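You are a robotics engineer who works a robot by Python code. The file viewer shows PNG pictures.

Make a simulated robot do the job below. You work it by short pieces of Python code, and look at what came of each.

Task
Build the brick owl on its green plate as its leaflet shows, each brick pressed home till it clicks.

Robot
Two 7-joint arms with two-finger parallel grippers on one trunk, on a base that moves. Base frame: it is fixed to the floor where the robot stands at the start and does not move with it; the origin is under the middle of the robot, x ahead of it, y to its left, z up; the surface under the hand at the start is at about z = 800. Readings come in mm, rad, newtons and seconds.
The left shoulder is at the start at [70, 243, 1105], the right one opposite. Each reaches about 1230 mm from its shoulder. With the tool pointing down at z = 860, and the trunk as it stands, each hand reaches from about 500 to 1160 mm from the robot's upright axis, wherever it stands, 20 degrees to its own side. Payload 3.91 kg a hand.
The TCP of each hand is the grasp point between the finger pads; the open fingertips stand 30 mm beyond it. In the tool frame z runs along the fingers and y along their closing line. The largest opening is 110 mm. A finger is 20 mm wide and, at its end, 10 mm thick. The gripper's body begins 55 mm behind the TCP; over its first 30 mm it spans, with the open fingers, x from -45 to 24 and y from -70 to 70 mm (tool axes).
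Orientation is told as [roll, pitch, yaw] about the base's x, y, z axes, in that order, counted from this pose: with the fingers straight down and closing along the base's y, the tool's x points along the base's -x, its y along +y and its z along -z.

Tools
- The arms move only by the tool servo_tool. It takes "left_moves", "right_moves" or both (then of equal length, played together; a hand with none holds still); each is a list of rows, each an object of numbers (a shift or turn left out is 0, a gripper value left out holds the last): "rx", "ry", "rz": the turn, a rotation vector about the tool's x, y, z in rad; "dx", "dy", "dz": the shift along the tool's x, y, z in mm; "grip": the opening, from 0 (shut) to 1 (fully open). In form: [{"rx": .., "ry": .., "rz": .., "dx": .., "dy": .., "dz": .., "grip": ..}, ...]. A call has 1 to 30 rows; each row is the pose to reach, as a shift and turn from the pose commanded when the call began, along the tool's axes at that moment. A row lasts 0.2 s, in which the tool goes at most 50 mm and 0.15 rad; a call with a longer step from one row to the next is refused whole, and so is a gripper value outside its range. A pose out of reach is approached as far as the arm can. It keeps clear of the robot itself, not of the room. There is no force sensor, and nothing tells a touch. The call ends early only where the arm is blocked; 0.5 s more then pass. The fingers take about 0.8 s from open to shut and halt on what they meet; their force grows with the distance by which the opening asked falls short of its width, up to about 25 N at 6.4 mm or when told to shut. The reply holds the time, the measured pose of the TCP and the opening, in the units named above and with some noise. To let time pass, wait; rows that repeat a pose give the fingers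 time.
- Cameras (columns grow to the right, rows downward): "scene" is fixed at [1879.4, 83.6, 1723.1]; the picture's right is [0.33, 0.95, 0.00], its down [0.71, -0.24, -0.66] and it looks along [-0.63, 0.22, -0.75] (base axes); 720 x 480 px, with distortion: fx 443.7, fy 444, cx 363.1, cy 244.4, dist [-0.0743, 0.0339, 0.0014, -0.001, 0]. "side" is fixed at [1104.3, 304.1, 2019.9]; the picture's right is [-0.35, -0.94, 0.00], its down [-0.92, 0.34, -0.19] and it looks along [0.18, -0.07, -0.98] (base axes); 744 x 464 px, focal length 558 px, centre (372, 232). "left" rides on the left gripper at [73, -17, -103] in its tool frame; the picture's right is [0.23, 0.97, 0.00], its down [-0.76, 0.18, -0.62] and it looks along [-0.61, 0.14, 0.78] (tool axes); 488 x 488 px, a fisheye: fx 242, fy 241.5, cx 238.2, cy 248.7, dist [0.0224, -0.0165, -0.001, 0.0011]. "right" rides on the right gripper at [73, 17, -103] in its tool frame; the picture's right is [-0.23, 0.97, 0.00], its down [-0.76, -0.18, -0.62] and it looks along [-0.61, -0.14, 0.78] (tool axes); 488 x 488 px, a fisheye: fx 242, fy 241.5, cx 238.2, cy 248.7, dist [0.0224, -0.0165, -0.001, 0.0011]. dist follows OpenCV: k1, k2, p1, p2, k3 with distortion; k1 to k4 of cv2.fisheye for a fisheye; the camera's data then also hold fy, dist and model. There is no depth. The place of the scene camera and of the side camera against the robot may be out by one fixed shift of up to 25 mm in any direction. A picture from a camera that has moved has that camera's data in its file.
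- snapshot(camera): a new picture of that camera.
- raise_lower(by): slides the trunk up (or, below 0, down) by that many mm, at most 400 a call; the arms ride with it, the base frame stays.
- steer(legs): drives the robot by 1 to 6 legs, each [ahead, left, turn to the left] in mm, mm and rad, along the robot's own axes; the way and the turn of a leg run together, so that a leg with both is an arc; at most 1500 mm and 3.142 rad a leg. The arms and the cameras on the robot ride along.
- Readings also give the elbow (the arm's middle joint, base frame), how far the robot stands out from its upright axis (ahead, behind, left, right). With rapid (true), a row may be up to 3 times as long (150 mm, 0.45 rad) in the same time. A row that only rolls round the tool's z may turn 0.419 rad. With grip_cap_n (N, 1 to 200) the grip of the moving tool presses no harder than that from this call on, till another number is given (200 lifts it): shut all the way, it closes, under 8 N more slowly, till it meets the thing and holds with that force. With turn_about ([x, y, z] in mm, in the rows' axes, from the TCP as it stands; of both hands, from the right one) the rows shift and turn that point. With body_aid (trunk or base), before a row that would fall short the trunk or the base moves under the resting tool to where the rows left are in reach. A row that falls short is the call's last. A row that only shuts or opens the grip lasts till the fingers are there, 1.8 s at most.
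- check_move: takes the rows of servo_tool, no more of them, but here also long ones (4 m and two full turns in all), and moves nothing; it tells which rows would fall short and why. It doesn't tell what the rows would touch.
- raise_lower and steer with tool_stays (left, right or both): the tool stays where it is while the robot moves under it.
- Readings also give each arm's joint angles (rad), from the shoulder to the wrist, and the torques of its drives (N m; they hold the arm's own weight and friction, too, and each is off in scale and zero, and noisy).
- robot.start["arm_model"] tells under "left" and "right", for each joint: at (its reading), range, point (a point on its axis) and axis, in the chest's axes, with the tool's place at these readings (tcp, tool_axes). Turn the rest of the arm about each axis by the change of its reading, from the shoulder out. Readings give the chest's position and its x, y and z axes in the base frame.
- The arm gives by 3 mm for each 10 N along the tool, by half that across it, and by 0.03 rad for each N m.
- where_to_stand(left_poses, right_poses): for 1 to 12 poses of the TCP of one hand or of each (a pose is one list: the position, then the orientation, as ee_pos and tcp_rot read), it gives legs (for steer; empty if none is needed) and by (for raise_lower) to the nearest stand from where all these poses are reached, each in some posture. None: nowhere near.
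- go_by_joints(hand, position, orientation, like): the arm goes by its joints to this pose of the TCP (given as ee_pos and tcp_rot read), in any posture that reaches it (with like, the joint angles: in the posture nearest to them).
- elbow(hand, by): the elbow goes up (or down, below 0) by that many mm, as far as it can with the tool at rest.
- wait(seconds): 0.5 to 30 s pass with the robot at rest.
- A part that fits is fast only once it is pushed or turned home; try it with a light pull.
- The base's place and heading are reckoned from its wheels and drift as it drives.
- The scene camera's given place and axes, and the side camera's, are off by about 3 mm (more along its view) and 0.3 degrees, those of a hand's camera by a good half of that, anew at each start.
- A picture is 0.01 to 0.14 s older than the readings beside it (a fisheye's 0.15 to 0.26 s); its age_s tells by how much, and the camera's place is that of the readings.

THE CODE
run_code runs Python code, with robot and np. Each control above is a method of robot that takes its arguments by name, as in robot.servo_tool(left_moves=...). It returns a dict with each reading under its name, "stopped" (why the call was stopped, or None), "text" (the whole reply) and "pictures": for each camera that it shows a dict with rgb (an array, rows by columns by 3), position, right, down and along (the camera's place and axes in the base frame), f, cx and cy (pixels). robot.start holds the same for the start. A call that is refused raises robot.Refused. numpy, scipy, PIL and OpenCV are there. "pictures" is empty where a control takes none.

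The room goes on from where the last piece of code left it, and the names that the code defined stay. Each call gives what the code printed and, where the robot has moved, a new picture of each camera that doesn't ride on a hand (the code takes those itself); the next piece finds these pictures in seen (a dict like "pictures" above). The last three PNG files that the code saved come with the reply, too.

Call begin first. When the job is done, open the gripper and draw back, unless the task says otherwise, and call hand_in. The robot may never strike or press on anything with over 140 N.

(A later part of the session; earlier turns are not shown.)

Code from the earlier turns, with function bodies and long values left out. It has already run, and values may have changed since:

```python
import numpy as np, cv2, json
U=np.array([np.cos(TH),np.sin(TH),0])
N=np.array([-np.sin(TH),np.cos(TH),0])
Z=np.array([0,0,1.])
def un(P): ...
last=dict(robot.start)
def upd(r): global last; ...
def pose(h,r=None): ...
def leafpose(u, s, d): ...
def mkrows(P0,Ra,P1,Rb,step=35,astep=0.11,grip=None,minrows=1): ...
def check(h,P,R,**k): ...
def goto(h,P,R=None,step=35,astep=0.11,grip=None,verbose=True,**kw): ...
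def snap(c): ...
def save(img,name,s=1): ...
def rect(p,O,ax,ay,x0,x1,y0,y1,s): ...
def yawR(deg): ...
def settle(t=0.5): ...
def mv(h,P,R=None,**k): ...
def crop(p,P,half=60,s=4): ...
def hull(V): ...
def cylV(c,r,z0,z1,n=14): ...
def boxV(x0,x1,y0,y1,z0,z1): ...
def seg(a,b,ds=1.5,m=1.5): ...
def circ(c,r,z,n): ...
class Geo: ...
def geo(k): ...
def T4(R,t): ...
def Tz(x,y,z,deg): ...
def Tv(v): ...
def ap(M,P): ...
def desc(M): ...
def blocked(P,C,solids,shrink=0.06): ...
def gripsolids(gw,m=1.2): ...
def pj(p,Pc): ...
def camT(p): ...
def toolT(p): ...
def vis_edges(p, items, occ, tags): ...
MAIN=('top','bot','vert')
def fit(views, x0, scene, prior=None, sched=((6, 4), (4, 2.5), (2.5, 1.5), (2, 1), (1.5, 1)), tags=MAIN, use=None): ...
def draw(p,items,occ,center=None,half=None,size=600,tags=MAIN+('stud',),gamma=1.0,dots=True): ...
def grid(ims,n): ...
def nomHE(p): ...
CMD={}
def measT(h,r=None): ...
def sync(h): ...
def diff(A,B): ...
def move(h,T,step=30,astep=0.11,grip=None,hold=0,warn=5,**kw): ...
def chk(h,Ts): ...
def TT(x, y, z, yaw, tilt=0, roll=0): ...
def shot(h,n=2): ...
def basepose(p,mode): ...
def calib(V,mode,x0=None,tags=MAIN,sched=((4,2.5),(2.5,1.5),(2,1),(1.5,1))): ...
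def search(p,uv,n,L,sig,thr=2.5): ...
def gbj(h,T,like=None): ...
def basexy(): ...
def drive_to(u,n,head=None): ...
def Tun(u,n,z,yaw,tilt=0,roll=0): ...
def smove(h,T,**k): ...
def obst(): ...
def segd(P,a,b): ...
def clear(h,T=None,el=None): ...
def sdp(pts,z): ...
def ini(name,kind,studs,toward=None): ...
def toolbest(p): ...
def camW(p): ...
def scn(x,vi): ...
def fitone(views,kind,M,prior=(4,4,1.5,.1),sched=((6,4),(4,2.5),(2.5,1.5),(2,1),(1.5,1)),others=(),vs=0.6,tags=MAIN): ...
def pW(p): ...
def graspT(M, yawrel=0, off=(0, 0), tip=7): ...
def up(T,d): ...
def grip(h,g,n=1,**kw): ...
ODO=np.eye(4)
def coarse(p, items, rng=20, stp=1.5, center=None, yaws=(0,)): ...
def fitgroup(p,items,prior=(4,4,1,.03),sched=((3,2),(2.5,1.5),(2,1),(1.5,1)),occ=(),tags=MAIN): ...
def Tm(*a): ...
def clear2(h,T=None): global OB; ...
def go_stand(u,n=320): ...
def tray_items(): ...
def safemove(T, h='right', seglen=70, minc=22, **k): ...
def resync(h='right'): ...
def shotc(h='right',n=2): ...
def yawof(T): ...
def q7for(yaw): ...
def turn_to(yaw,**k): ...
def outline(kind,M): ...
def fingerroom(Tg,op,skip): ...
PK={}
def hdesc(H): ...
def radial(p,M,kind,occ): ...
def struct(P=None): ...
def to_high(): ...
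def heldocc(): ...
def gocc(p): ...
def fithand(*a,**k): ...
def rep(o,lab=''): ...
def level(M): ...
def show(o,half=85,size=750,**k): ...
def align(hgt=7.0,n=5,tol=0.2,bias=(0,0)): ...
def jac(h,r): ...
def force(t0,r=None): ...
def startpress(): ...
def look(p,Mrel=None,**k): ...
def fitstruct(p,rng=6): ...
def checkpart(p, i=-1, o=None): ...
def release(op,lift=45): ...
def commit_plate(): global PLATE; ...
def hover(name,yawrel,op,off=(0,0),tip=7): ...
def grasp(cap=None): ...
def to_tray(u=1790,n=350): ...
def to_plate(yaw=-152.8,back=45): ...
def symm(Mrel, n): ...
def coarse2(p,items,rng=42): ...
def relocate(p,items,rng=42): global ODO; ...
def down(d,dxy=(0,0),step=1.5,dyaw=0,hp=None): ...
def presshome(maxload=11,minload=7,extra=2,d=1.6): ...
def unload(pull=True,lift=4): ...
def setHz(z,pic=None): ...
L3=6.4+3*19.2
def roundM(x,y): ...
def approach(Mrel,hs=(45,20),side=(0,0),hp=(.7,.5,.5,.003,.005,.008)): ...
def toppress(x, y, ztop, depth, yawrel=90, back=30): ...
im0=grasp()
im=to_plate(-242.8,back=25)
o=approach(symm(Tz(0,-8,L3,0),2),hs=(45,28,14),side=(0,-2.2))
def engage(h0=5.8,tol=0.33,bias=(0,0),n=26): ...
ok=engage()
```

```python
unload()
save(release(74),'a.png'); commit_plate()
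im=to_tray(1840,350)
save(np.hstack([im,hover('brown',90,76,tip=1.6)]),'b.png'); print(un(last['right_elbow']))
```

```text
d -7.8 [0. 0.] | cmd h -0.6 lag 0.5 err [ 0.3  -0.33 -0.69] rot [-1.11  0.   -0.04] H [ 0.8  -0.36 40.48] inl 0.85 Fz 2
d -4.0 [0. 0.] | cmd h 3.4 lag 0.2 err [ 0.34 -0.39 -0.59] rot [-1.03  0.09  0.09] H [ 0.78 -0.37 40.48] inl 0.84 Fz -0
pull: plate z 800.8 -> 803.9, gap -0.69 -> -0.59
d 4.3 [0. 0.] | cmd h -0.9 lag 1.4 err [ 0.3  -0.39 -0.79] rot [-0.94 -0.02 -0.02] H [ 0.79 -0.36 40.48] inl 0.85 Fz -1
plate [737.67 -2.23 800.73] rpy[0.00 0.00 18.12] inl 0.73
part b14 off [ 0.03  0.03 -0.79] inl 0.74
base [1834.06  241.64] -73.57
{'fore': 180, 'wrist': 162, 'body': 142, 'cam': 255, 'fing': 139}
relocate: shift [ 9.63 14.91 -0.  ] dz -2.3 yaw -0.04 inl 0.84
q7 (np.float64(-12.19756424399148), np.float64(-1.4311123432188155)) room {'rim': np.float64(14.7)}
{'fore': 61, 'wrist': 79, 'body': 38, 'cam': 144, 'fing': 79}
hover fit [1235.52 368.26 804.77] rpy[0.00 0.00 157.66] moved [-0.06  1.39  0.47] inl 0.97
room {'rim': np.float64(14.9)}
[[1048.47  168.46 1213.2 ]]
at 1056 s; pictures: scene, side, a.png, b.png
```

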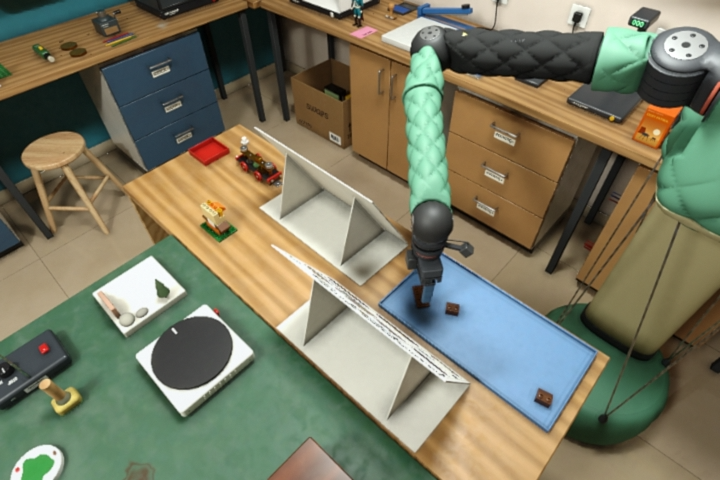

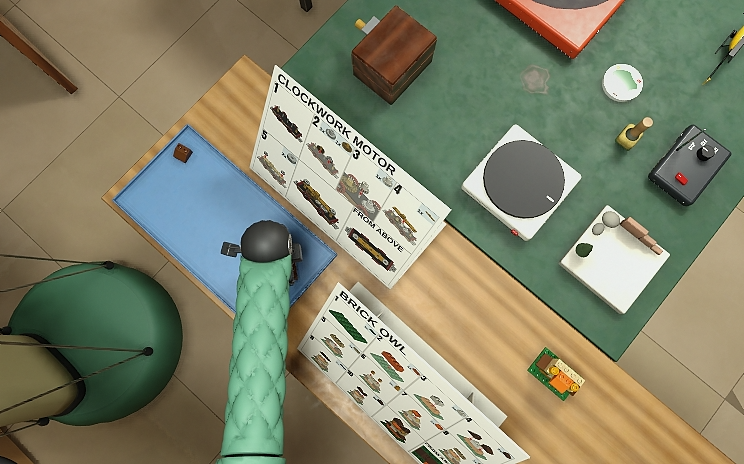

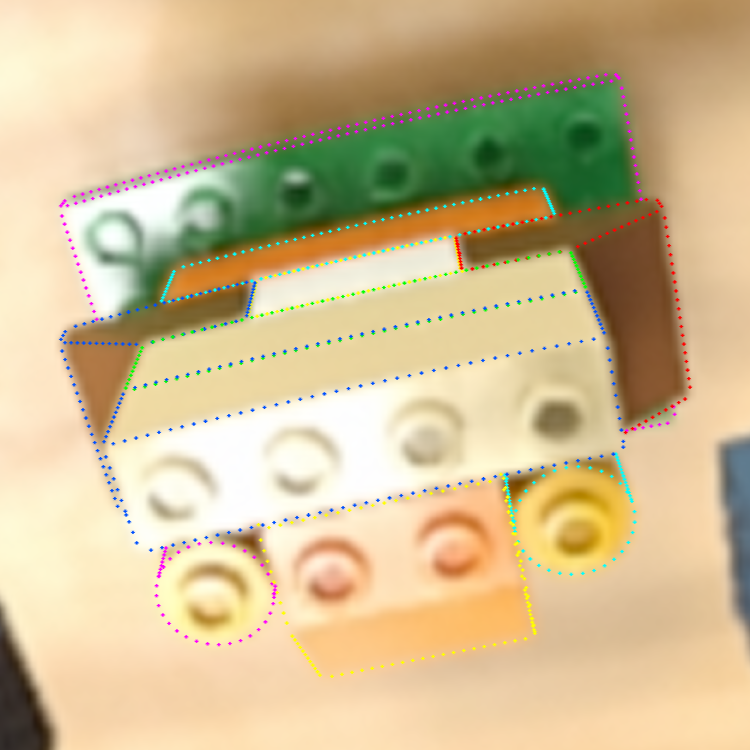

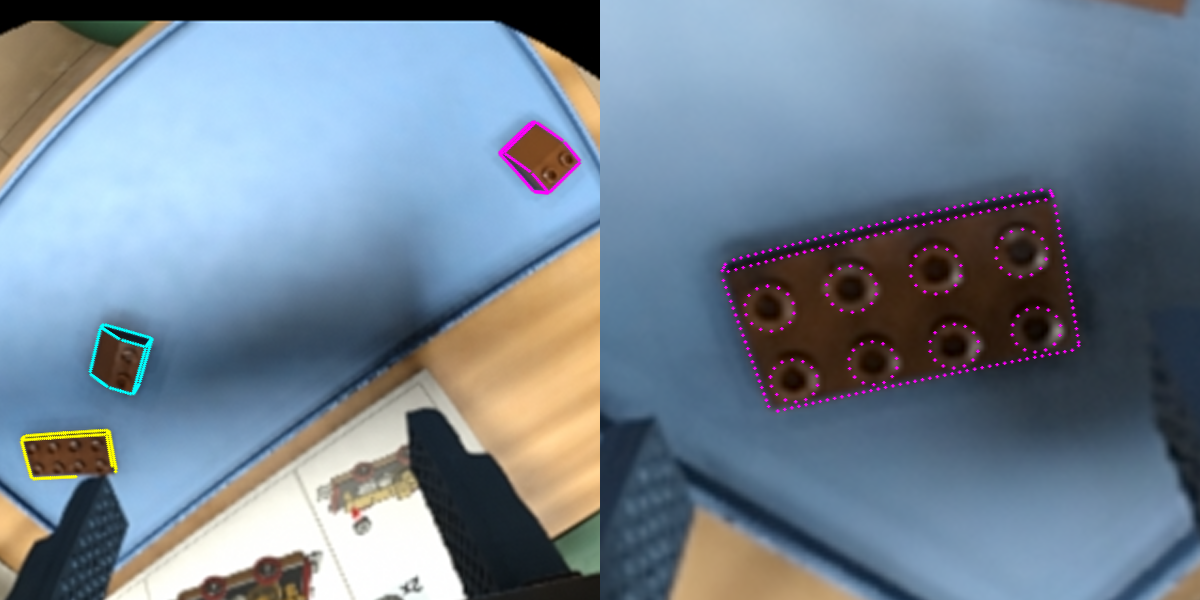

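```python
im0=grasp(); save(im0,'a.png'); print(clear2('right'))
```

```text
pre fit moved [ 0.07 -0.07  0.12] inl 0.94
at grasp [ 0.82  1.21 -1.  ]
open   pos [-1.07  0.44 31.18] rot(deg, tool axes) [ 0.02 -0.01  0.18] inl 0.95
width 62.7
lifted pos [-0.54 -0.12 31.3 ] rot(deg, tool axes) [ 0.06 -0.1   0.14] inl 0.94 width 62.7
{'fore': 67, 'wrist': 80, 'body': 38, 'cam': 147, 'fing': 89}
at 1063 s; pictures: scene, side, a.png
```

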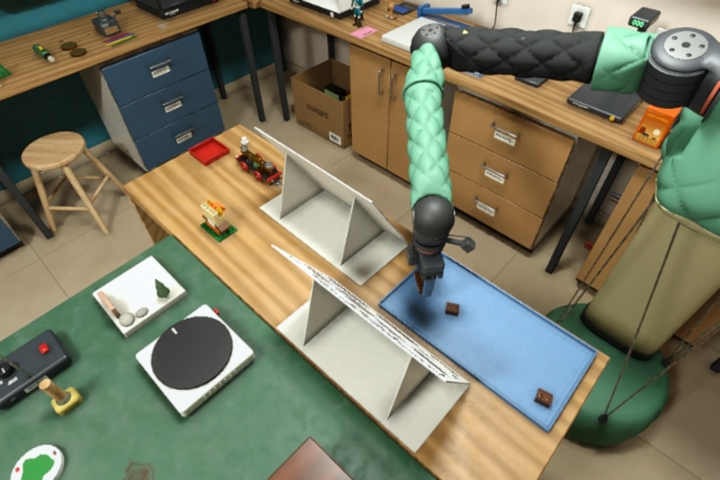

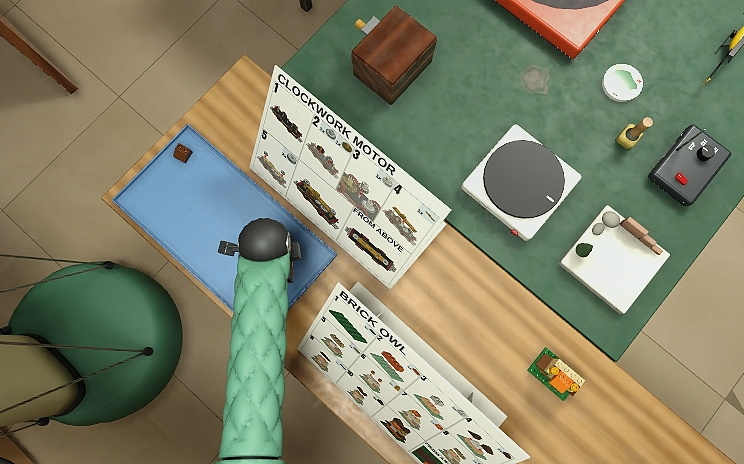

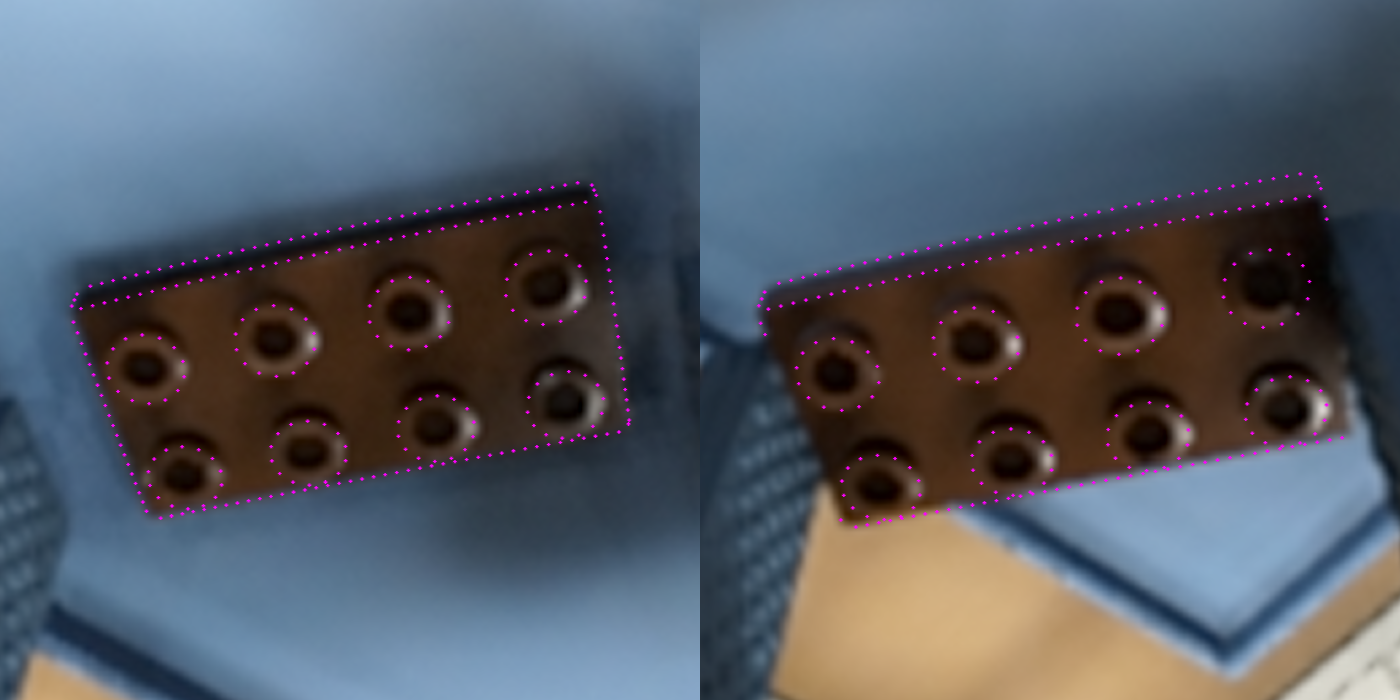

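```python
safemove(T4(np.eye(3),ODO[:3,:3]@(U*90+N*20)+Z*30)@CMD['right'])
im=to_plate(-242.8,back=30)
L4=L3+19.2
o=approach(symm(Tz(0,0,L4,0),2),hs=(40,24,13)); save(np.hstack([im,show(o)]),'b.png')
```

```text
base [865.47 412.09] -72.94
{'fore': 143, 'wrist': 90, 'body': 87, 'cam': 187, 'fing': 135} q [1.396, 0.581, -1.515, 1.801, -1.728, 1.56, 1.22] elbow [[ 263.96  -10.54 1226.6 ]]
relocate: shift [-18.93 -11.41  -0.  ] dz -0.9 yaw -1.45 inl 0.72
h40 err(plate axes) [ 0.48 -0.79 40.25] rot [-0.37  0.03 -0.19] | H [-0.57 -0.31 31.43] | inl 0.75 plate [727.62   2.83 799.78]
h24 err(plate axes) [ 0.38  0.48 23.02] rot [-0.23 -0.03 -0.23] | H [-0.72 -0.32 31.58] | inl 0.81 plate [727.68   2.79 800.22]
h13 err(plate axes) [ 0.52  0.58 12.32] rot [-0.2   0.03 -0.3 ] | H [-0.78 -0.36 31.67] | inl 0.81 plate [727.53   2.11 800.29]
at 1096 s; pictures: scene, side, b.png
```

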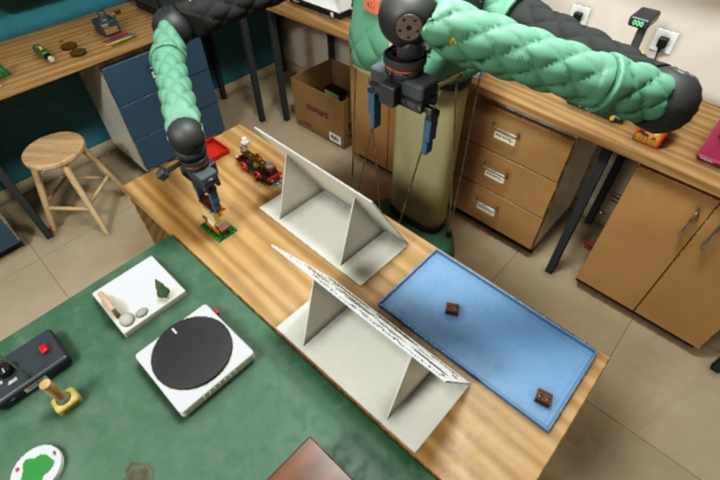

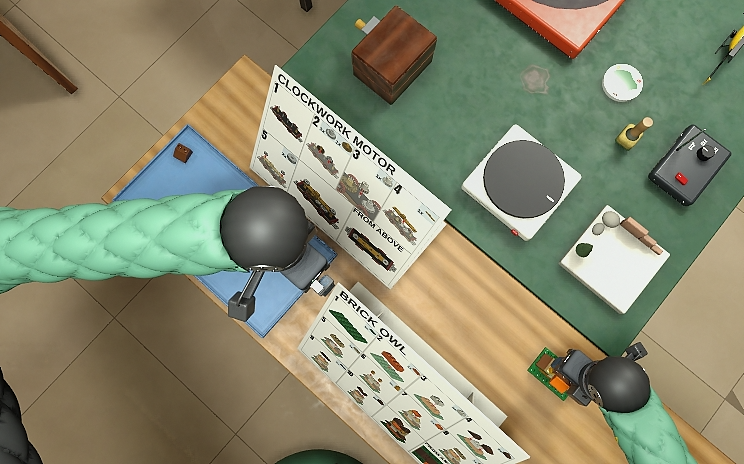

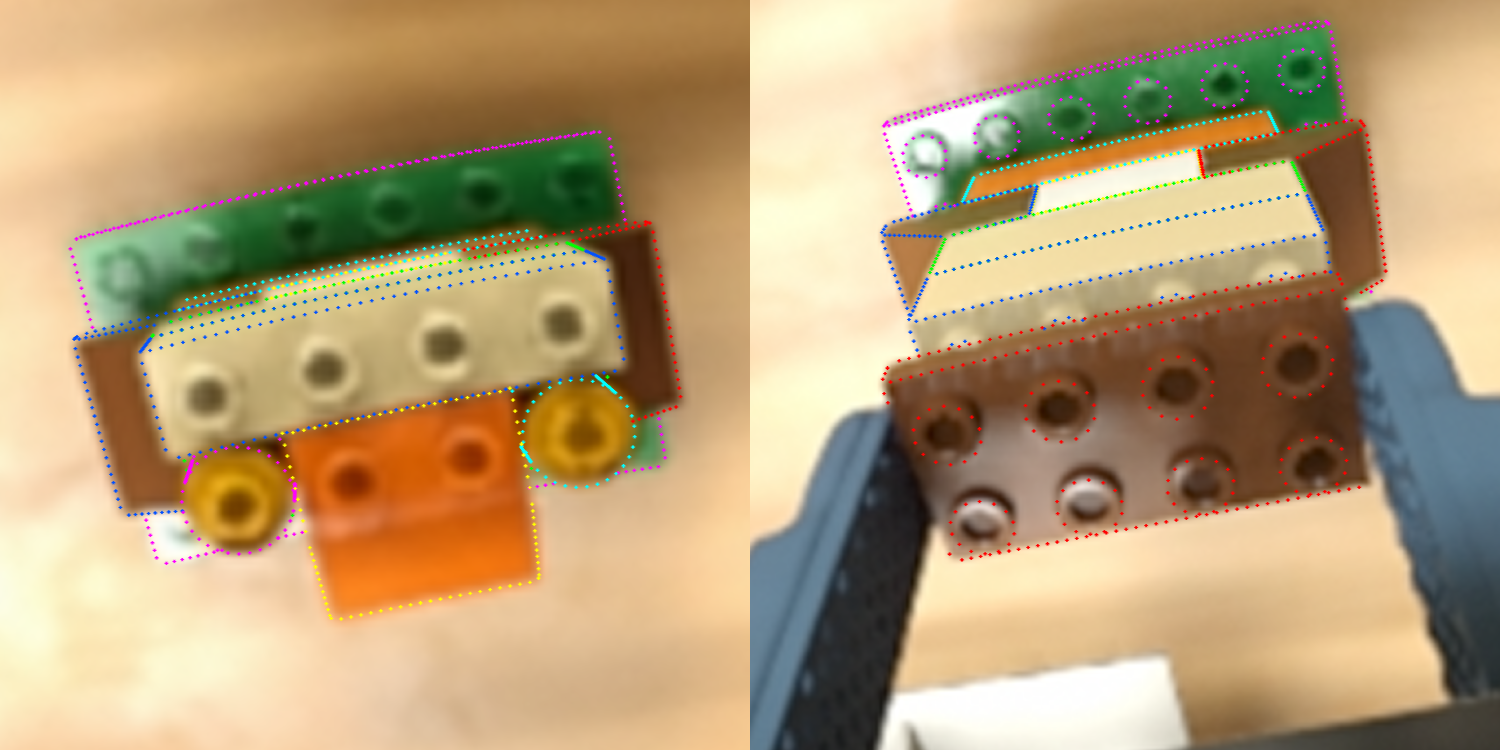

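```python
setHz(31.0,PK['o']['p']); PK['hp']=(.3,.2,.15,.003,.006,.006)
ok=engage(bias=(0.15,0.1)); print(ok)
if ok: print('home',presshome(12.5,10,d=1.6))
save(show(PK['o']),'a.png')
```

```text
pos [-0.39 -0.29 31.01] rot(deg, tool axes) [0.07 0.07 0.23] 0.8018867924528302
align err(plate axes) [-0.38 -0.09  5.41] rot [ 0.01 -0.23  0.24] | H [-0.7  -0.35 31.52] | inl 0.81 plate [727.55   2.26 800.36]
d 0.4 [0.37 0.14] | cmd h 5.0 lag 0.0 err [ 0.44 -0.01  5.21] rot [-0.08 -0.29  0.26] H [-0.47 -0.29 31.11] inl 0.79 Fz -0
d 0.7 [0. 0.] | cmd h 4.3 lag 0.2 err [ 0.61 -0.27  4.7 ] rot [-0.06 -0.31  0.29] H [-0.45 -0.28 31.1 ] inl 0.81 Fz 0
d 0.0 [-0.32  0.26] | cmd h 4.3 lag 0.6 err [0.14 0.15 4.19] rot [-0.09 -0.3   0.23] H [-0.47 -0.29 31.11] inl 0.82 Fz 0
d 0.7 [0. 0.] | cmd h 3.6 lag 0.6 err [ 0.17 -0.12  3.62] rot [ 0.04 -0.28 -0.17] H [-0.4  -0.3  31.08] inl 0.83 Fz 1
d 0.7 [0. 0.] | cmd h 2.9 lag 1.3 err [ 0.18 -0.14  3.64] rot [ 0.07 -0.28 -0.15] H [-0.4  -0.31 31.07] inl 0.82 Fz -1
d 0.7 [0. 0.] | cmd h 2.2 lag 1.7 err [ 0.18 -0.17  3.36] rot [ 0.03 -0.27 -0.16] H [-0.37 -0.3  31.06] inl 0.83 Fz 3
d 1.2 [0. 0.] | cmd h 1.0 lag 2.9 err [ 0.18 -0.23  3.38] rot [ 0.14 -0.25 -0.16] H [-0.35 -0.29 31.05] inl 0.81 Fz 2
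d -2.0 [-0.02  0.23] | cmd h 3.0 lag 0.4 err [ 0.19 -0.22  3.35] rot [ 0.15 -0.25 -0.18] H [-0.35 -0.3  31.05] inl 0.81 Fz -0
d 1.2 [0. 0.] | cmd h 1.8 lag 1.6 err [ 0.2  -0.21  3.35] rot [ 0.14 -0.26 -0.13] H [-0.35 -0.3  31.04] inl 0.82 Fz 2
d 1.2 [0. 0.] | cmd h 0.6 lag 2.7 err [ 0.16 -0.28  3.31] rot [ 0.12 -0.3  -0.12] H [-0.33 -0.29 31.04] inl 0.82 Fz 3
d -2.3 [-0.01  0.27] | cmd h 2.9 lag 0.4 err [ 0.17 -0.24  3.28] rot [ 0.13 -0.29 -0.15] H [-0.34 -0.3  31.04] inl 0.81 Fz 2
d 1.2 [0. 0.] | cmd h 1.7 lag 1.1 err [ 0.18 -0.2   3.24] rot [ 0.09 -0.28 -0.18] H [-0.36 -0.3  31.05] inl 0.80 Fz 1
d 1.2 [0. 0.] | cmd h 0.5 lag 2.2 err [ 0.15 -0.23  3.18] rot [ 0.07 -0.29 -0.13] H [-0.33 -0.29 31.04] inl 0.80 Fz 3
True
d 1.6 [0. 0.] | cmd h -1.1 lag 3.7 err [ 0.19 -0.24  3.01] rot [ 0.11 -0.33 -0.09] H [-0.31 -0.31 31.02] inl 0.79 Fz 7
d 1.6 [0. 0.] | cmd h -2.7 lag 5.2 err [ 0.17 -0.21  2.86] rot [ 0.09 -0.37 -0.08] H [-0.35 -0.3  31.04] inl 0.79 Fz 7
d 1.6 [0. 0.] | cmd h -4.3 lag 6.7 err [ 0.17 -0.28  2.8 ] rot [ 0.17 -0.38 -0.13] H [-0.3  -0.3  31.01] inl 0.79 Fz 10
d 1.6 [0. 0.] | cmd h -5.9 lag 9.2 err [ 0.21 -0.31  2.73] rot [ 0.12 -0.33 -0.06] H [-0.33 -0.29 31.03] inl 0.81 Fz 13
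d 1.6 [0. 0.] | cmd h -7.5 lag 10.5 err [ 0.22 -0.31  2.18] rot [ 0.15 -0.33 -0.1 ] H [-0.29 -0.29 31.02] inl 0.80 Fz 16
d 1.6 [0. 0.] | cmd h -9.1 lag 8.1 err [ 0.21 -0.02 -0.59] rot [-0.15 -0.31 -0.17] H [-0.5  -0.27 31.12] inl 0.84 Fz 16
d 1.6 [0. 0.] | cmd h -10.7 lag 9.7 err [ 0.21 -0.05 -0.53] rot [-0.13 -0.3  -0.13] H [-0.5  -0.28 31.12] inl 0.84 Fz 16
d 1.6 [0. 0.] | cmd h -12.3 lag 11.3 err [ 0.22 -0.09 -0.52] rot [-0.19 -0.28 -0.16] H [-0.48 -0.28 31.13] inl 0.83 Fz 18
home True
at 1120 s; pictures: scene, side, a.png
```

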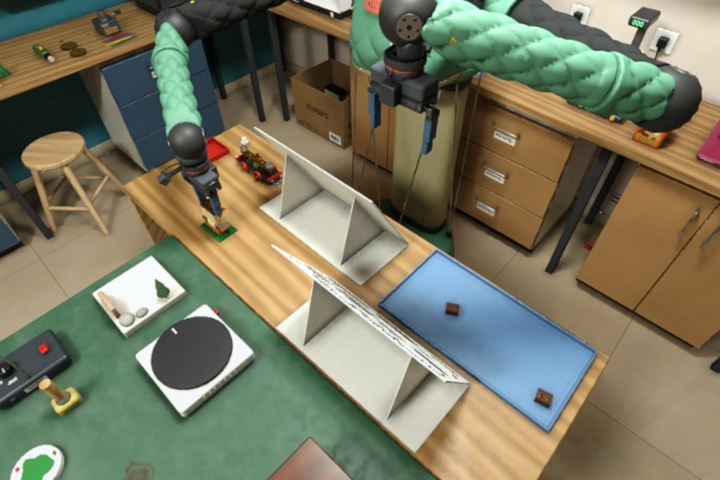

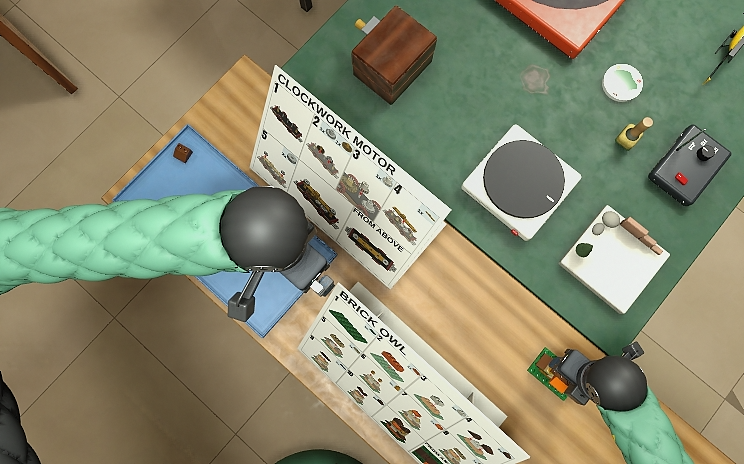

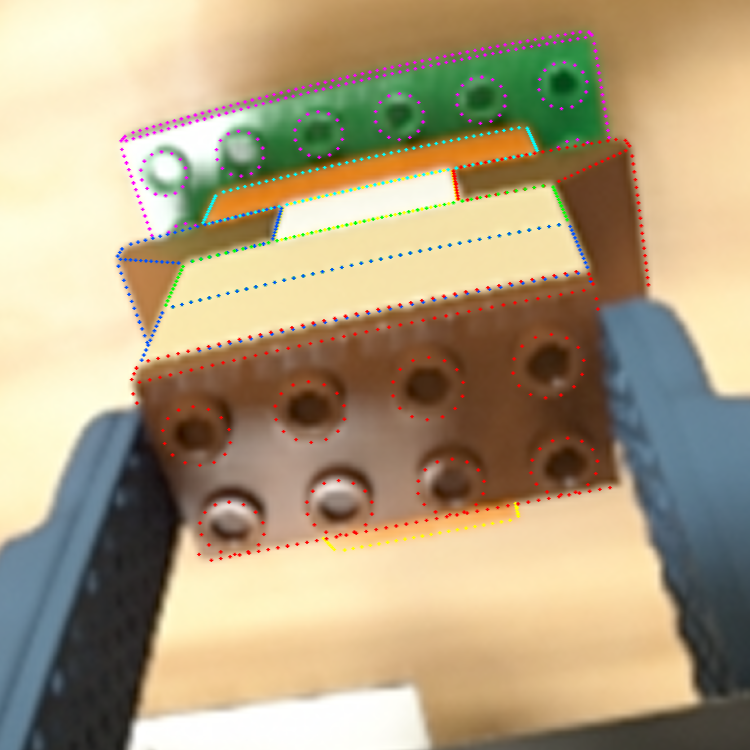

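```python
unload()
save(release(74),'a.png'); commit_plate()
im=to_tray(1810,350)
save(np.hstack([im,hover('slopeA',0,42,off=(3,0),tip=5)]),'b.png'); print(un(last['right_elbow']))
```

```text
d -11.0 [0. 0.] | cmd h -1.3 lag 0.6 err [ 0.19 -0.02 -0.55] rot [-0.13 -0.31 -0.18] H [-0.5  -0.29 31.11] inl 0.84 Fz 1
d -4.0 [0. 0.] | cmd h 2.7 lag 0.2 err [ 0.2  -0.22 -0.13] rot [-0.12 -0.25 -0.18] H [-0.48 -0.28 31.12] inl 0.80 Fz 0
pull: plate z 800.2 -> 803.8, gap -0.55 -> -0.13
d 4.3 [0. 0.] | cmd h -1.6 lag 1.7 err [ 0.21 -0.01 -0.62] rot [-0.17 -0.28 -0.16] H [-0.49 -0.29 31.12] inl 0.83 Fz 3
plate [726.83 2.94 800.43] rpy[0.00 0.00 17.40] inl 0.80
part p24 off [ 0.06  0.06 -0.34] inl 0.80
base [1810.83  232.89] -73.40
{'fore': 172, 'wrist': 162, 'body': 142, 'cam': 256, 'fing': 138}
relocate: shift [ 2.32 20.05 -0.  ] dz -1.2 yaw 0.31 inl 0.89
q7 (np.float64(39.9471092549561), np.float64(-2.303208583152883)) room {'rim': np.float64(5.4)}
{'fore': 110, 'wrist': 131, 'body': 93, 'cam': 224, 'fing': 103}
hover fit [1578.94 428.96 803.99] rpy[0.00 0.00 -62.64] moved [-1.92 -1.18 -0.31] inl 0.93
room {'rim': np.float64(7.6)}
[[1170.89 -107.74 1122.8 ]]
at 1161 s; pictures: scene, side, a.png, b.png
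```

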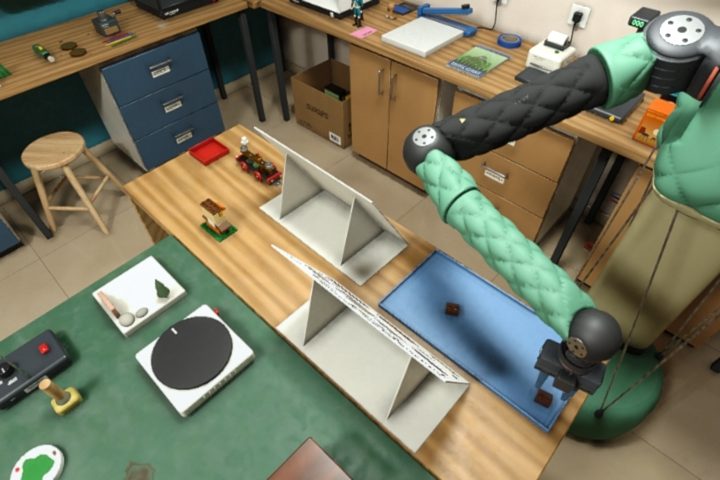

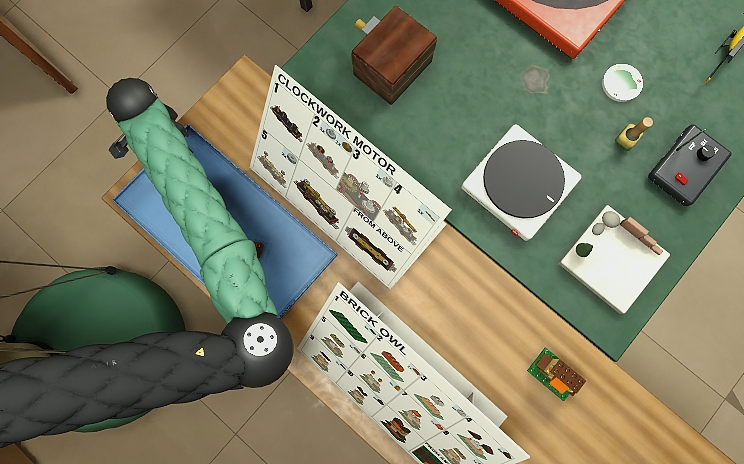

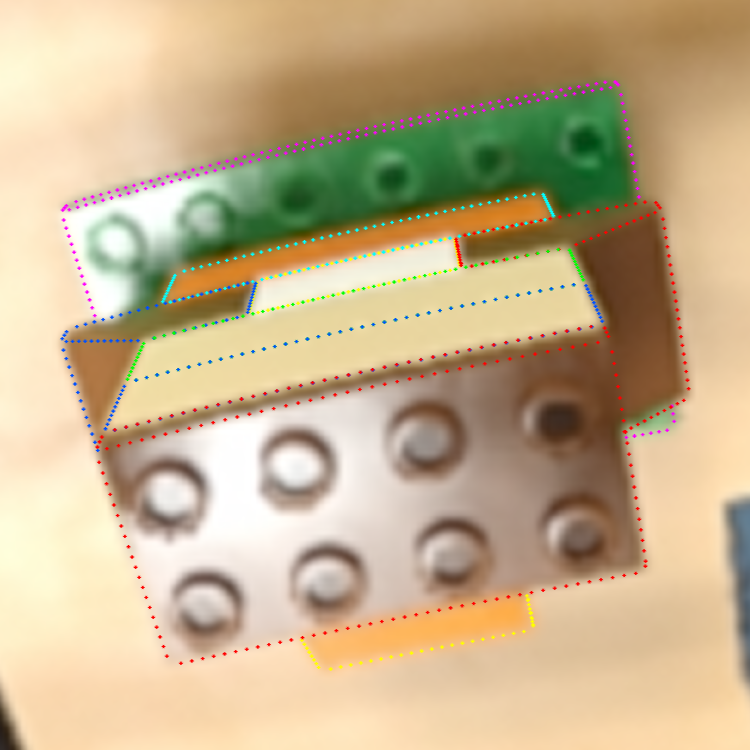

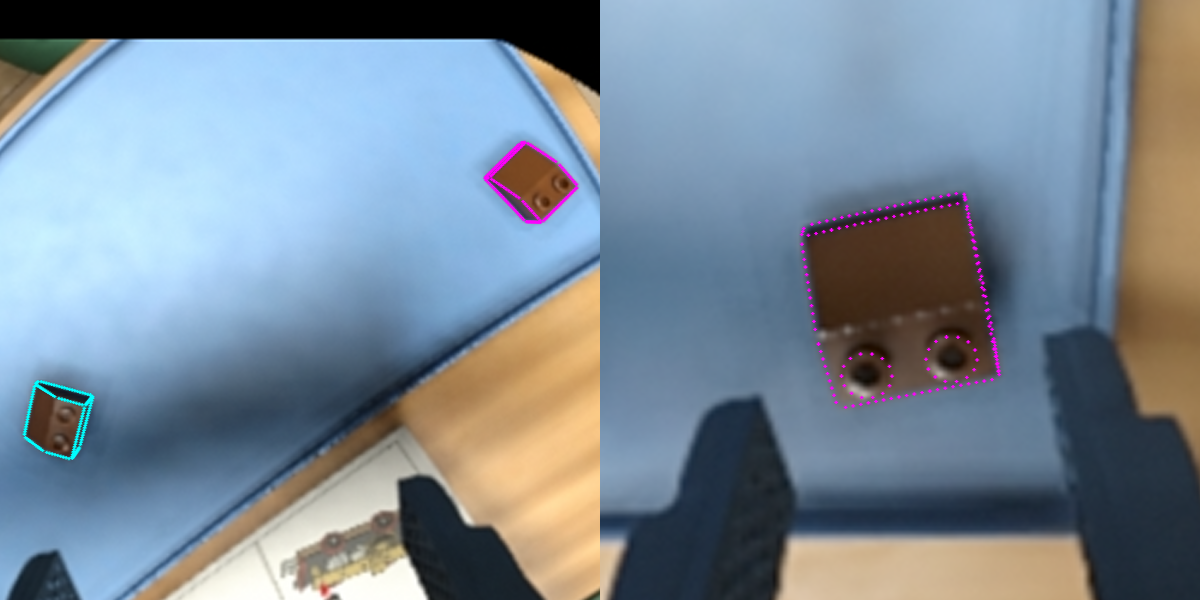

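```python
im0=grasp(); save(im0,'a.png')
im=to_plate(-152.8,back=45)
L5=L4+6.4
o=approach(Tz(-16,0,L5,180),hs=(40,24,13)); save(np.hstack([im,show(o)]),'b.png')
```

```text
pre fit moved [ 0.15  0.73 -0.38] inl 0.90
at grasp [-0.57  0.57 -0.7 ]
open   pos [ 2.34 -0.6  35.43] rot(deg, tool axes) [-0.01  0.01  0.04] inl 0.89
width 30.6
lifted pos [ 2.41 -0.09 35.05] rot(deg, tool axes) [-0.01 -0.14  0.04] inl 0.92 width 30.6
base [867.37 429.16] -74.54
{'fore': 174, 'wrist': 129, 'body': 92, 'cam': 164, 'fing': 137} q [1.377, 0.599, -1.478, 1.726, -1.74, 1.574, -0.459] elbow [[ 242.62   31.16 1225.  ]]
relocate: shift [-21.48  -9.22   0.  ] dz 0.2 yaw -1.61 inl 0.95
h40 err(plate axes) [-0.47  1.32 38.52] rot [-0.21 -0.16  0.25] | H [ 2.25 -0.32 35.34] | inl 0.88 plate [709.58   9.61 800.61]
h24 err(plate axes) [-0.81  0.95 22.9 ] rot [-0.3  -0.16 -0.  ] | H [ 2.34 -0.14 35.18] | inl 0.85 plate [709.89   9.43 801.37]
h13 err(plate axes) [-1.07 -0.13 12.52] rot [-0.47 -0.12  0.02] | H [ 2.34 -0.16 35.18] | inl 0.84 plate [709.63  10.03 801.57]
at 1193 s; pictures: scene, side, a.png, b.png
```

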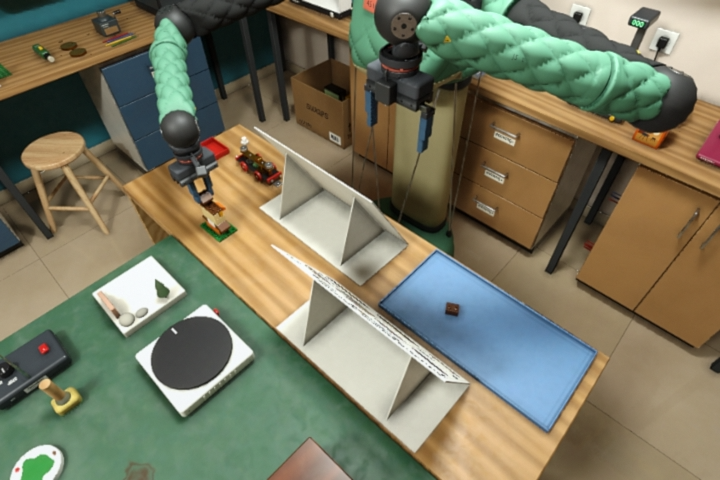

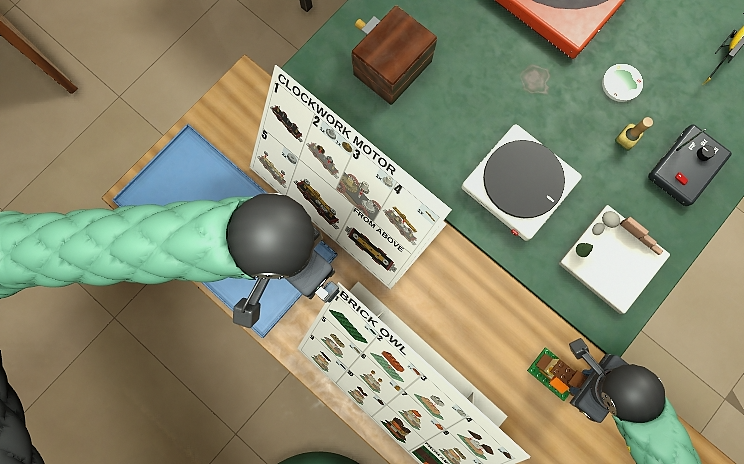

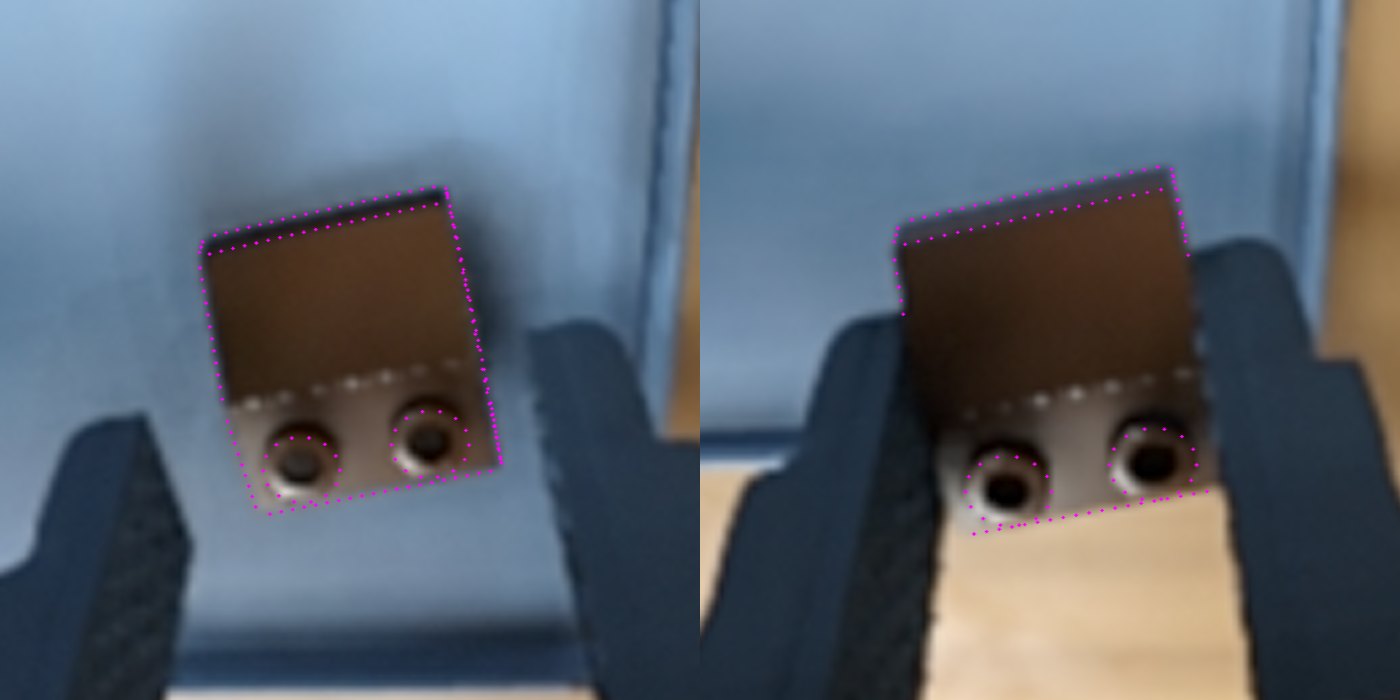

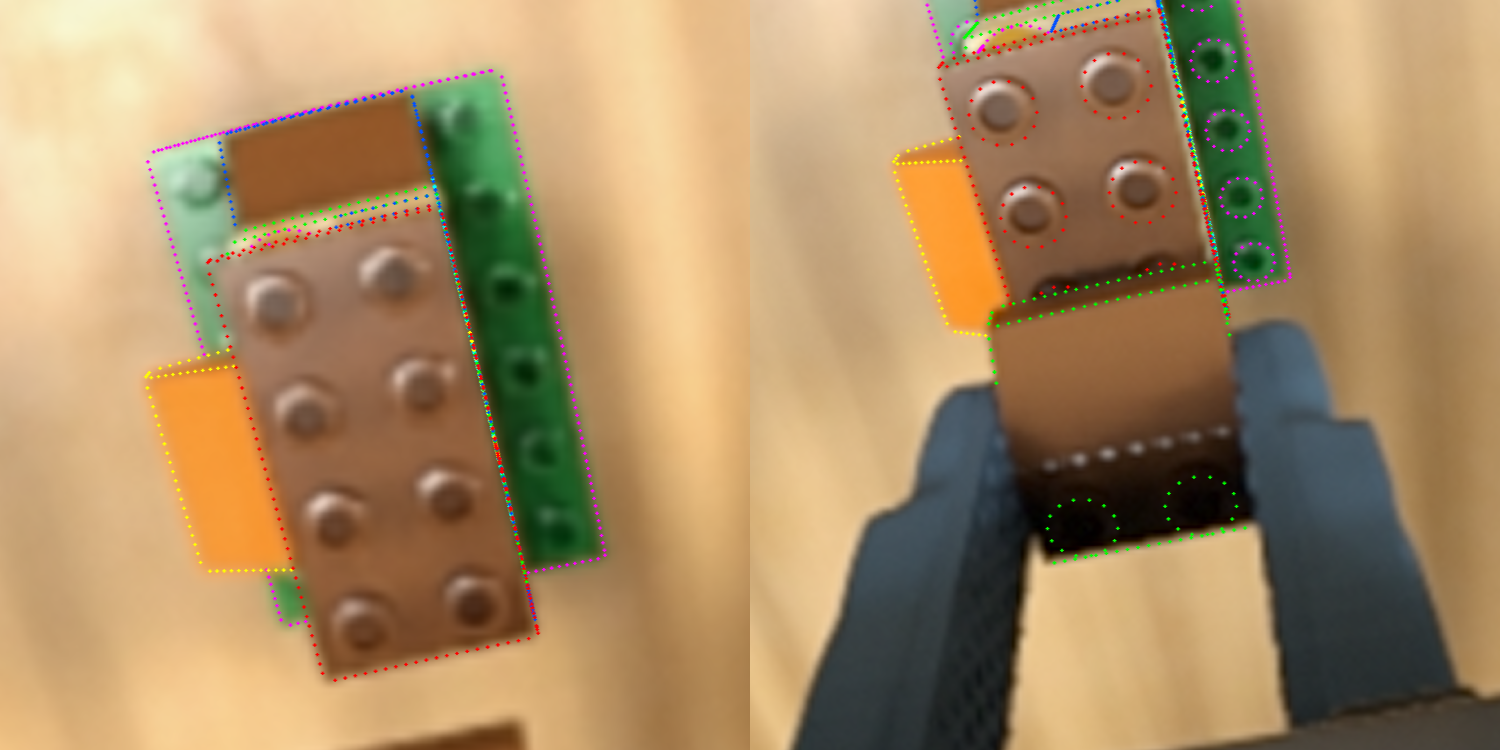

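```python
setHz(34.2); PK['hp']=(.3,.2,.15,.003,.006,.005)
ok=engage(h0=6.0,bias=(-0.15,0.05)); print(ok)
if ok: print('home',presshome(10,7.5,d=1.4))
save(show(PK['o']),'a.png')
```

```text
pos [ 2.84 -0.01 34.21] rot(deg, tool axes) [-0.   -0.1  -0.05] 0.9076923076923077
align err(plate axes) [-1.6   0.48  6.11] rot [-0.47 -0.26 -0.06] | H [ 2.71 -0.02 34.61] | inl 0.84 plate [709.78  10.19 801.34]
d 0.6 [ 0.96 -0.28] | cmd h 5.5 lag -0.1 err [ 0.02 -0.09  5.89] rot [-0.49 -0.16  0.1 ] H [ 2.8   0.01 34.26] inl 0.83 Fz 2
d 0.7 [0. 0.] | cmd h 4.8 lag -0.5 err [ 0.34 -0.25  4.62] rot [-0.6  -0.19  0.11] H [ 2.83 -0.02 34.26] inl 0.82 Fz -0
d 0.0 [-0.34  0.21] | cmd h 4.8 lag -0.5 err [ 0.36 -0.33  4.77] rot [-0.57 -0.16  0.04] H [ 2.83 -0.02 34.26] inl 0.82 Fz -0
d 0.0 [-0.36  0.27] | cmd h 4.8 lag -0.6 err [-0.5   0.38  4.88] rot [-0.5  -0.23 -0.11] H [ 2.83  0.04 34.25] inl 0.81 Fz 1
d 0.0 [ 0.24 -0.23] | cmd h 4.8 lag -1.1 err [-0.25  0.02  4.38] rot [-0.5  -0.21  0.06] H [ 2.85 -0.   34.26] inl 0.83 Fz -1
d 0.7 [0. 0.] | cmd h 4.1 lag -0.3 err [-0.19  0.01  4.25] rot [-0.51 -0.2   0.04] H [ 2.88  0.   34.26] inl 0.84 Fz -0
d 0.7 [0. 0.] | cmd h 3.4 lag 0.4 err [-0.22 -0.02  4.2 ] rot [-0.5  -0.21  0.07] H [ 2.88  0.01 34.26] inl 0.83 Fz -1
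d 0.7 [0. 0.] | cmd h 2.7 lag -0.1 err [-0.3   0.81  2.94] rot [-0.53 -0.23 -0.37] H [ 2.84 -0.07 34.27] inl 0.82 Fz -2
d 0.0 [ 0.09 -0.49] | cmd h 2.7 lag 0.0 err [-0.28  0.78  2.82] rot [-0.53 -0.19 -0.36] H [ 2.82 -0.05 34.27] inl 0.82 Fz 1
d 0.0 [ 0.09 -0.49] | cmd h 2.7 lag 1.5 err [ 0.65 -0.22  3.76] rot [-0.68 -0.16 -0.3 ] H [ 2.85 -0.03 34.26] inl 0.81 Fz 0
d 0.0 [-0.47  0.16] | cmd h 2.7 lag 1.1 err [0.19 0.33 3.46] rot [-0.64 -0.21 -0.52] H [ 2.88  0.12 34.24] inl 0.83 Fz 1
d 0.0 [-0.24 -0.2 ] | cmd h 2.7 lag 0.7 err [-0.26  0.78  3.07] rot [-0.56 -0.21 -0.34] H [ 2.83 -0.03 34.27] inl 0.82 Fz 1
d 0.0 [ 0.07 -0.49] | cmd h 2.7 lag 1.1 err [-0.27  0.82  2.81] rot [-0.4  -0.1  -0.25] H [ 2.84 -0.09 34.27] inl 0.82 Fz -1
d 0.0 [ 0.08 -0.49] | cmd h 2.7 lag 1.1 err [-0.29  0.82  2.75] rot [-0.4  -0.08 -0.25] H [ 2.82 -0.09 34.27] inl 0.83 Fz 0
d 0.0 [ 0.09 -0.49] | cmd h 2.7 lag 1.1 err [-0.29  0.84  2.71] rot [-0.4  -0.07 -0.23] H [ 2.82 -0.1  34.27] inl 0.83 Fz 2
d 0.0 [ 0.09 -0.49] | cmd h 2.7 lag -0.5 err [-0.24  0.83  2.72] rot [-0.39 -0.05 -0.25] H [ 2.83 -0.1  34.28] inl 0.83 Fz 1
d 0.0 [ 0.06 -0.5 ] | cmd h 2.7 lag -0.5 err [-0.29  0.78  2.69] rot [-0.39 -0.06 -0.22] H [ 2.83 -0.08 34.27] inl 0.82 Fz -1
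d 1.2 [0. 0.] | cmd h 1.5 lag 0.9 err [-0.35  0.78  2.35] rot [-0.38 -0.14 -0.26] H [ 2.82 -0.08 34.27] inl 0.84 Fz 2
d 1.2 [0. 0.] | cmd h 0.3 lag 1.9 err [-0.32  0.76  2.31] rot [-0.49 -0.17 -0.31] H [ 2.82 -0.04 34.26] inl 0.84 Fz 4
d 1.2 [0. 0.] | cmd h -0.9 lag 2.9 err [-0.34  0.74  2.14] rot [-0.5  -0.19 -0.35] H [ 2.81 -0.03 34.26] inl 0.84 Fz 4
True
d 1.4 [0. 0.] | cmd h -2.3 lag 3.9 err [-0.31  0.72  1.86] rot [-0.52 -0.23 -0.39] H [ 2.81 -0.01 34.26] inl 0.82 Fz 4
d 1.4 [0. 0.] | cmd h -3.7 lag 3.7 err [-0.32  0.76 -0.71] rot [-0.49 -0.2  -0.33] H [ 2.82 -0.08 34.26] inl 0.84 Fz 6
d 1.4 [0. 0.] | cmd h -5.1 lag 5.1 err [-0.34  0.6  -0.73] rot [-0.41 -0.19 -0.36] H [ 2.81  0.   34.25] inl 0.82 Fz 7
d 1.4 [0. 0.] | cmd h -6.5 lag 6.4 err [-0.33  0.78 -0.86] rot [-0.42 -0.13 -0.29] H [ 2.82 -0.08 34.26] inl 0.83 Fz 11
d 1.4 [0. 0.] | cmd h -7.9 lag 7.8 err [-0.36  0.75 -0.88] rot [-0.42 -0.15 -0.3 ] H [ 2.81 -0.07 34.26] inl 0.83 Fz 10
d 1.4 [0. 0.] | cmd h -9.3 lag 9.2 err [-0.34  0.73 -0.79] rot [-0.42 -0.16 -0.31] H [ 2.81 -0.05 34.26] inl 0.83 Fz 14
home True
at 1219 s; pictures: scene, side, a.png
```

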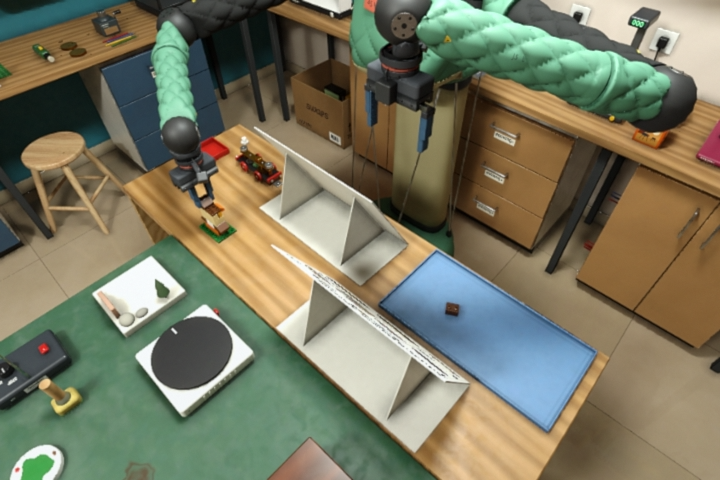

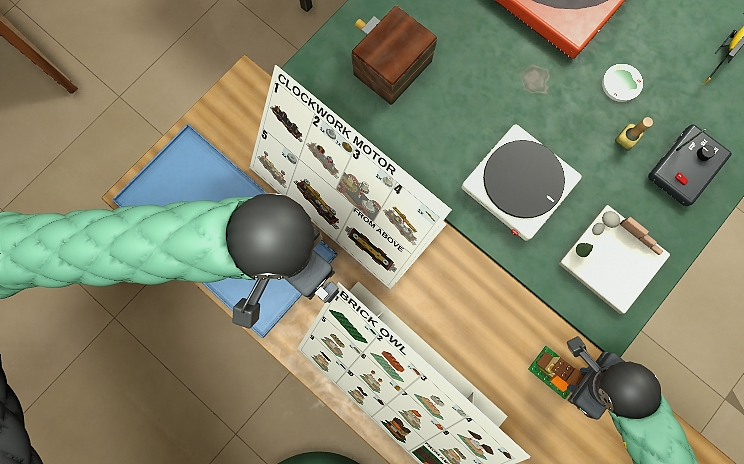

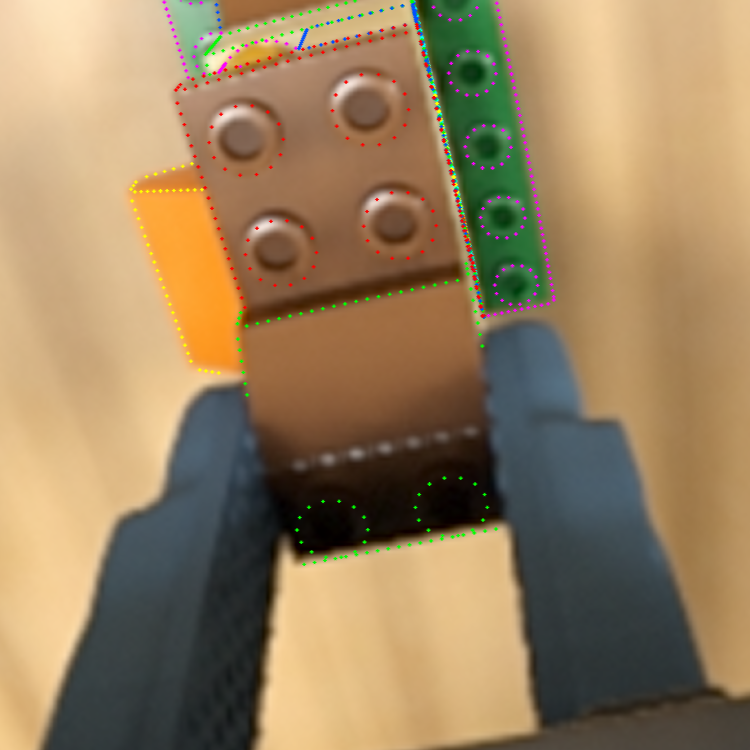

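```python
from scipy.spatial import cKDTree
_vis0=vis_edges
FILT=[True]
def vis_edges(p,items,occ,tags):
    E=_vis0(p,items,occ,tags)
    if not FILT[0] or len(items)<4: return E
    uv=np.vstack([e['uv'] for e in E]); n=np.vstack([e['n'] for e in E]); Pc=np.vstack([ap(M,e['P']) for (g,M),e in zip(items,E)]); mn=np.concatenate([np.isin(e['tag'],MAIN) for e in E])
    bad=np.zeros(len(uv),bool); pr=cKDTree(uv).query_pairs(3.2,output_type='ndarray')
    if len(pr):
        i,j=pr.T; k=(np.abs((n[i]*n[j]).sum(1))>0.95)&(np.linalg.norm(Pc[i]-Pc[j],axis=1)>4.5)&mn[i]&mn[j]&(np.abs(((uv[i]-uv[j])*n[i]).sum(1))<2.4)
        bad[i[k]]=True; bad[j[k]]=True
    s=0
    for e in E:
        m=len(e['uv']); k=~bad[s:s+m]; s+=m
        for key in e: e[key]=e[key][k]
    return E
o=look(PK['o']['p'],PK['Mrel'],hprior=PK['hp']); rep(o,'refit'); im0=show(o)
FILT[0]=False
unload()
FILT[0]=True
save(np.hstack([im0,release(44)]),'a.png'); commit_plate()
im=to_tray(1810,350)
save(np.hstack([im,hover('slopeC',180,44,off=(3,0),tip=5)]),'b.png'); print(un(last['right_elbow']))
```

```text
refit err(plate axes) [-0.37 -0.01 -0.22] rot [-0.06 -0.12 -0.19] | H [ 2.81 -0.01 34.26] | inl 0.89 plate [711.55   6.73 800.55]
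d -8.9 [0. 0.] | cmd h -0.4 lag 0.3 err [-0.23  0.78 -0.43] rot [-0.45 -0.07 -0.35] H [ 2.81 -0.06 34.26] inl 0.81 Fz 0
d -4.0 [0. 0.] | cmd h 3.6 lag -0.4 err [-0.18  0.75 -0.1 ] rot [-0.42 -0.05 -0.33] H [ 2.8  -0.06 34.26] inl 0.81 Fz -1
pull: plate z 801.4 -> 805.1, gap -0.43 -> -0.10
d 4.3 [0. 0.] | cmd h -0.7 lag 0.6 err [-0.42  0.76 -1.35] rot [-0.42 -0.06 -0.24] H [ 2.81 -0.09 34.27] inl 0.83 Fz 1
plate [710.87 8.29 800.76] rpy[0.00 0.00 16.85] inl 0.88
part slope off [-0.1   0.01 -0.11] inl 0.87
WARN right off cmd by [-2.47 -3.72  2.8 ] [-0.  0. -0.] q [1.571, 0.569, -1.347, 1.775, -1.532, 1.784, -0.382]
base [1803.16  220.9 ] -75.40
{'fore': 171, 'wrist': 160, 'body': 141, 'cam': 254, 'fing': 137}
relocate: shift [-6.54 18.36  0.  ] dz -0.2 yaw -0.31 inl 0.92
q7 (np.float64(-123.61671941471388), np.float64(0.6005187643007552)) room {'rim': np.float64(80.8)}
{'fore': 112, 'wrist': 126, 'body': 119, 'cam': 96, 'fing': 103}
hover fit [1282.84 398.34 803.95] rpy[0.00 0.00 -46.90] moved [ 0.37  0.14 -0.35] inl 0.94
room {'rim': np.float64(80.9)}
[[1023.2   123.36 1198.6 ]]
at 1259 s; pictures: scene, side, a.png, b.png
```

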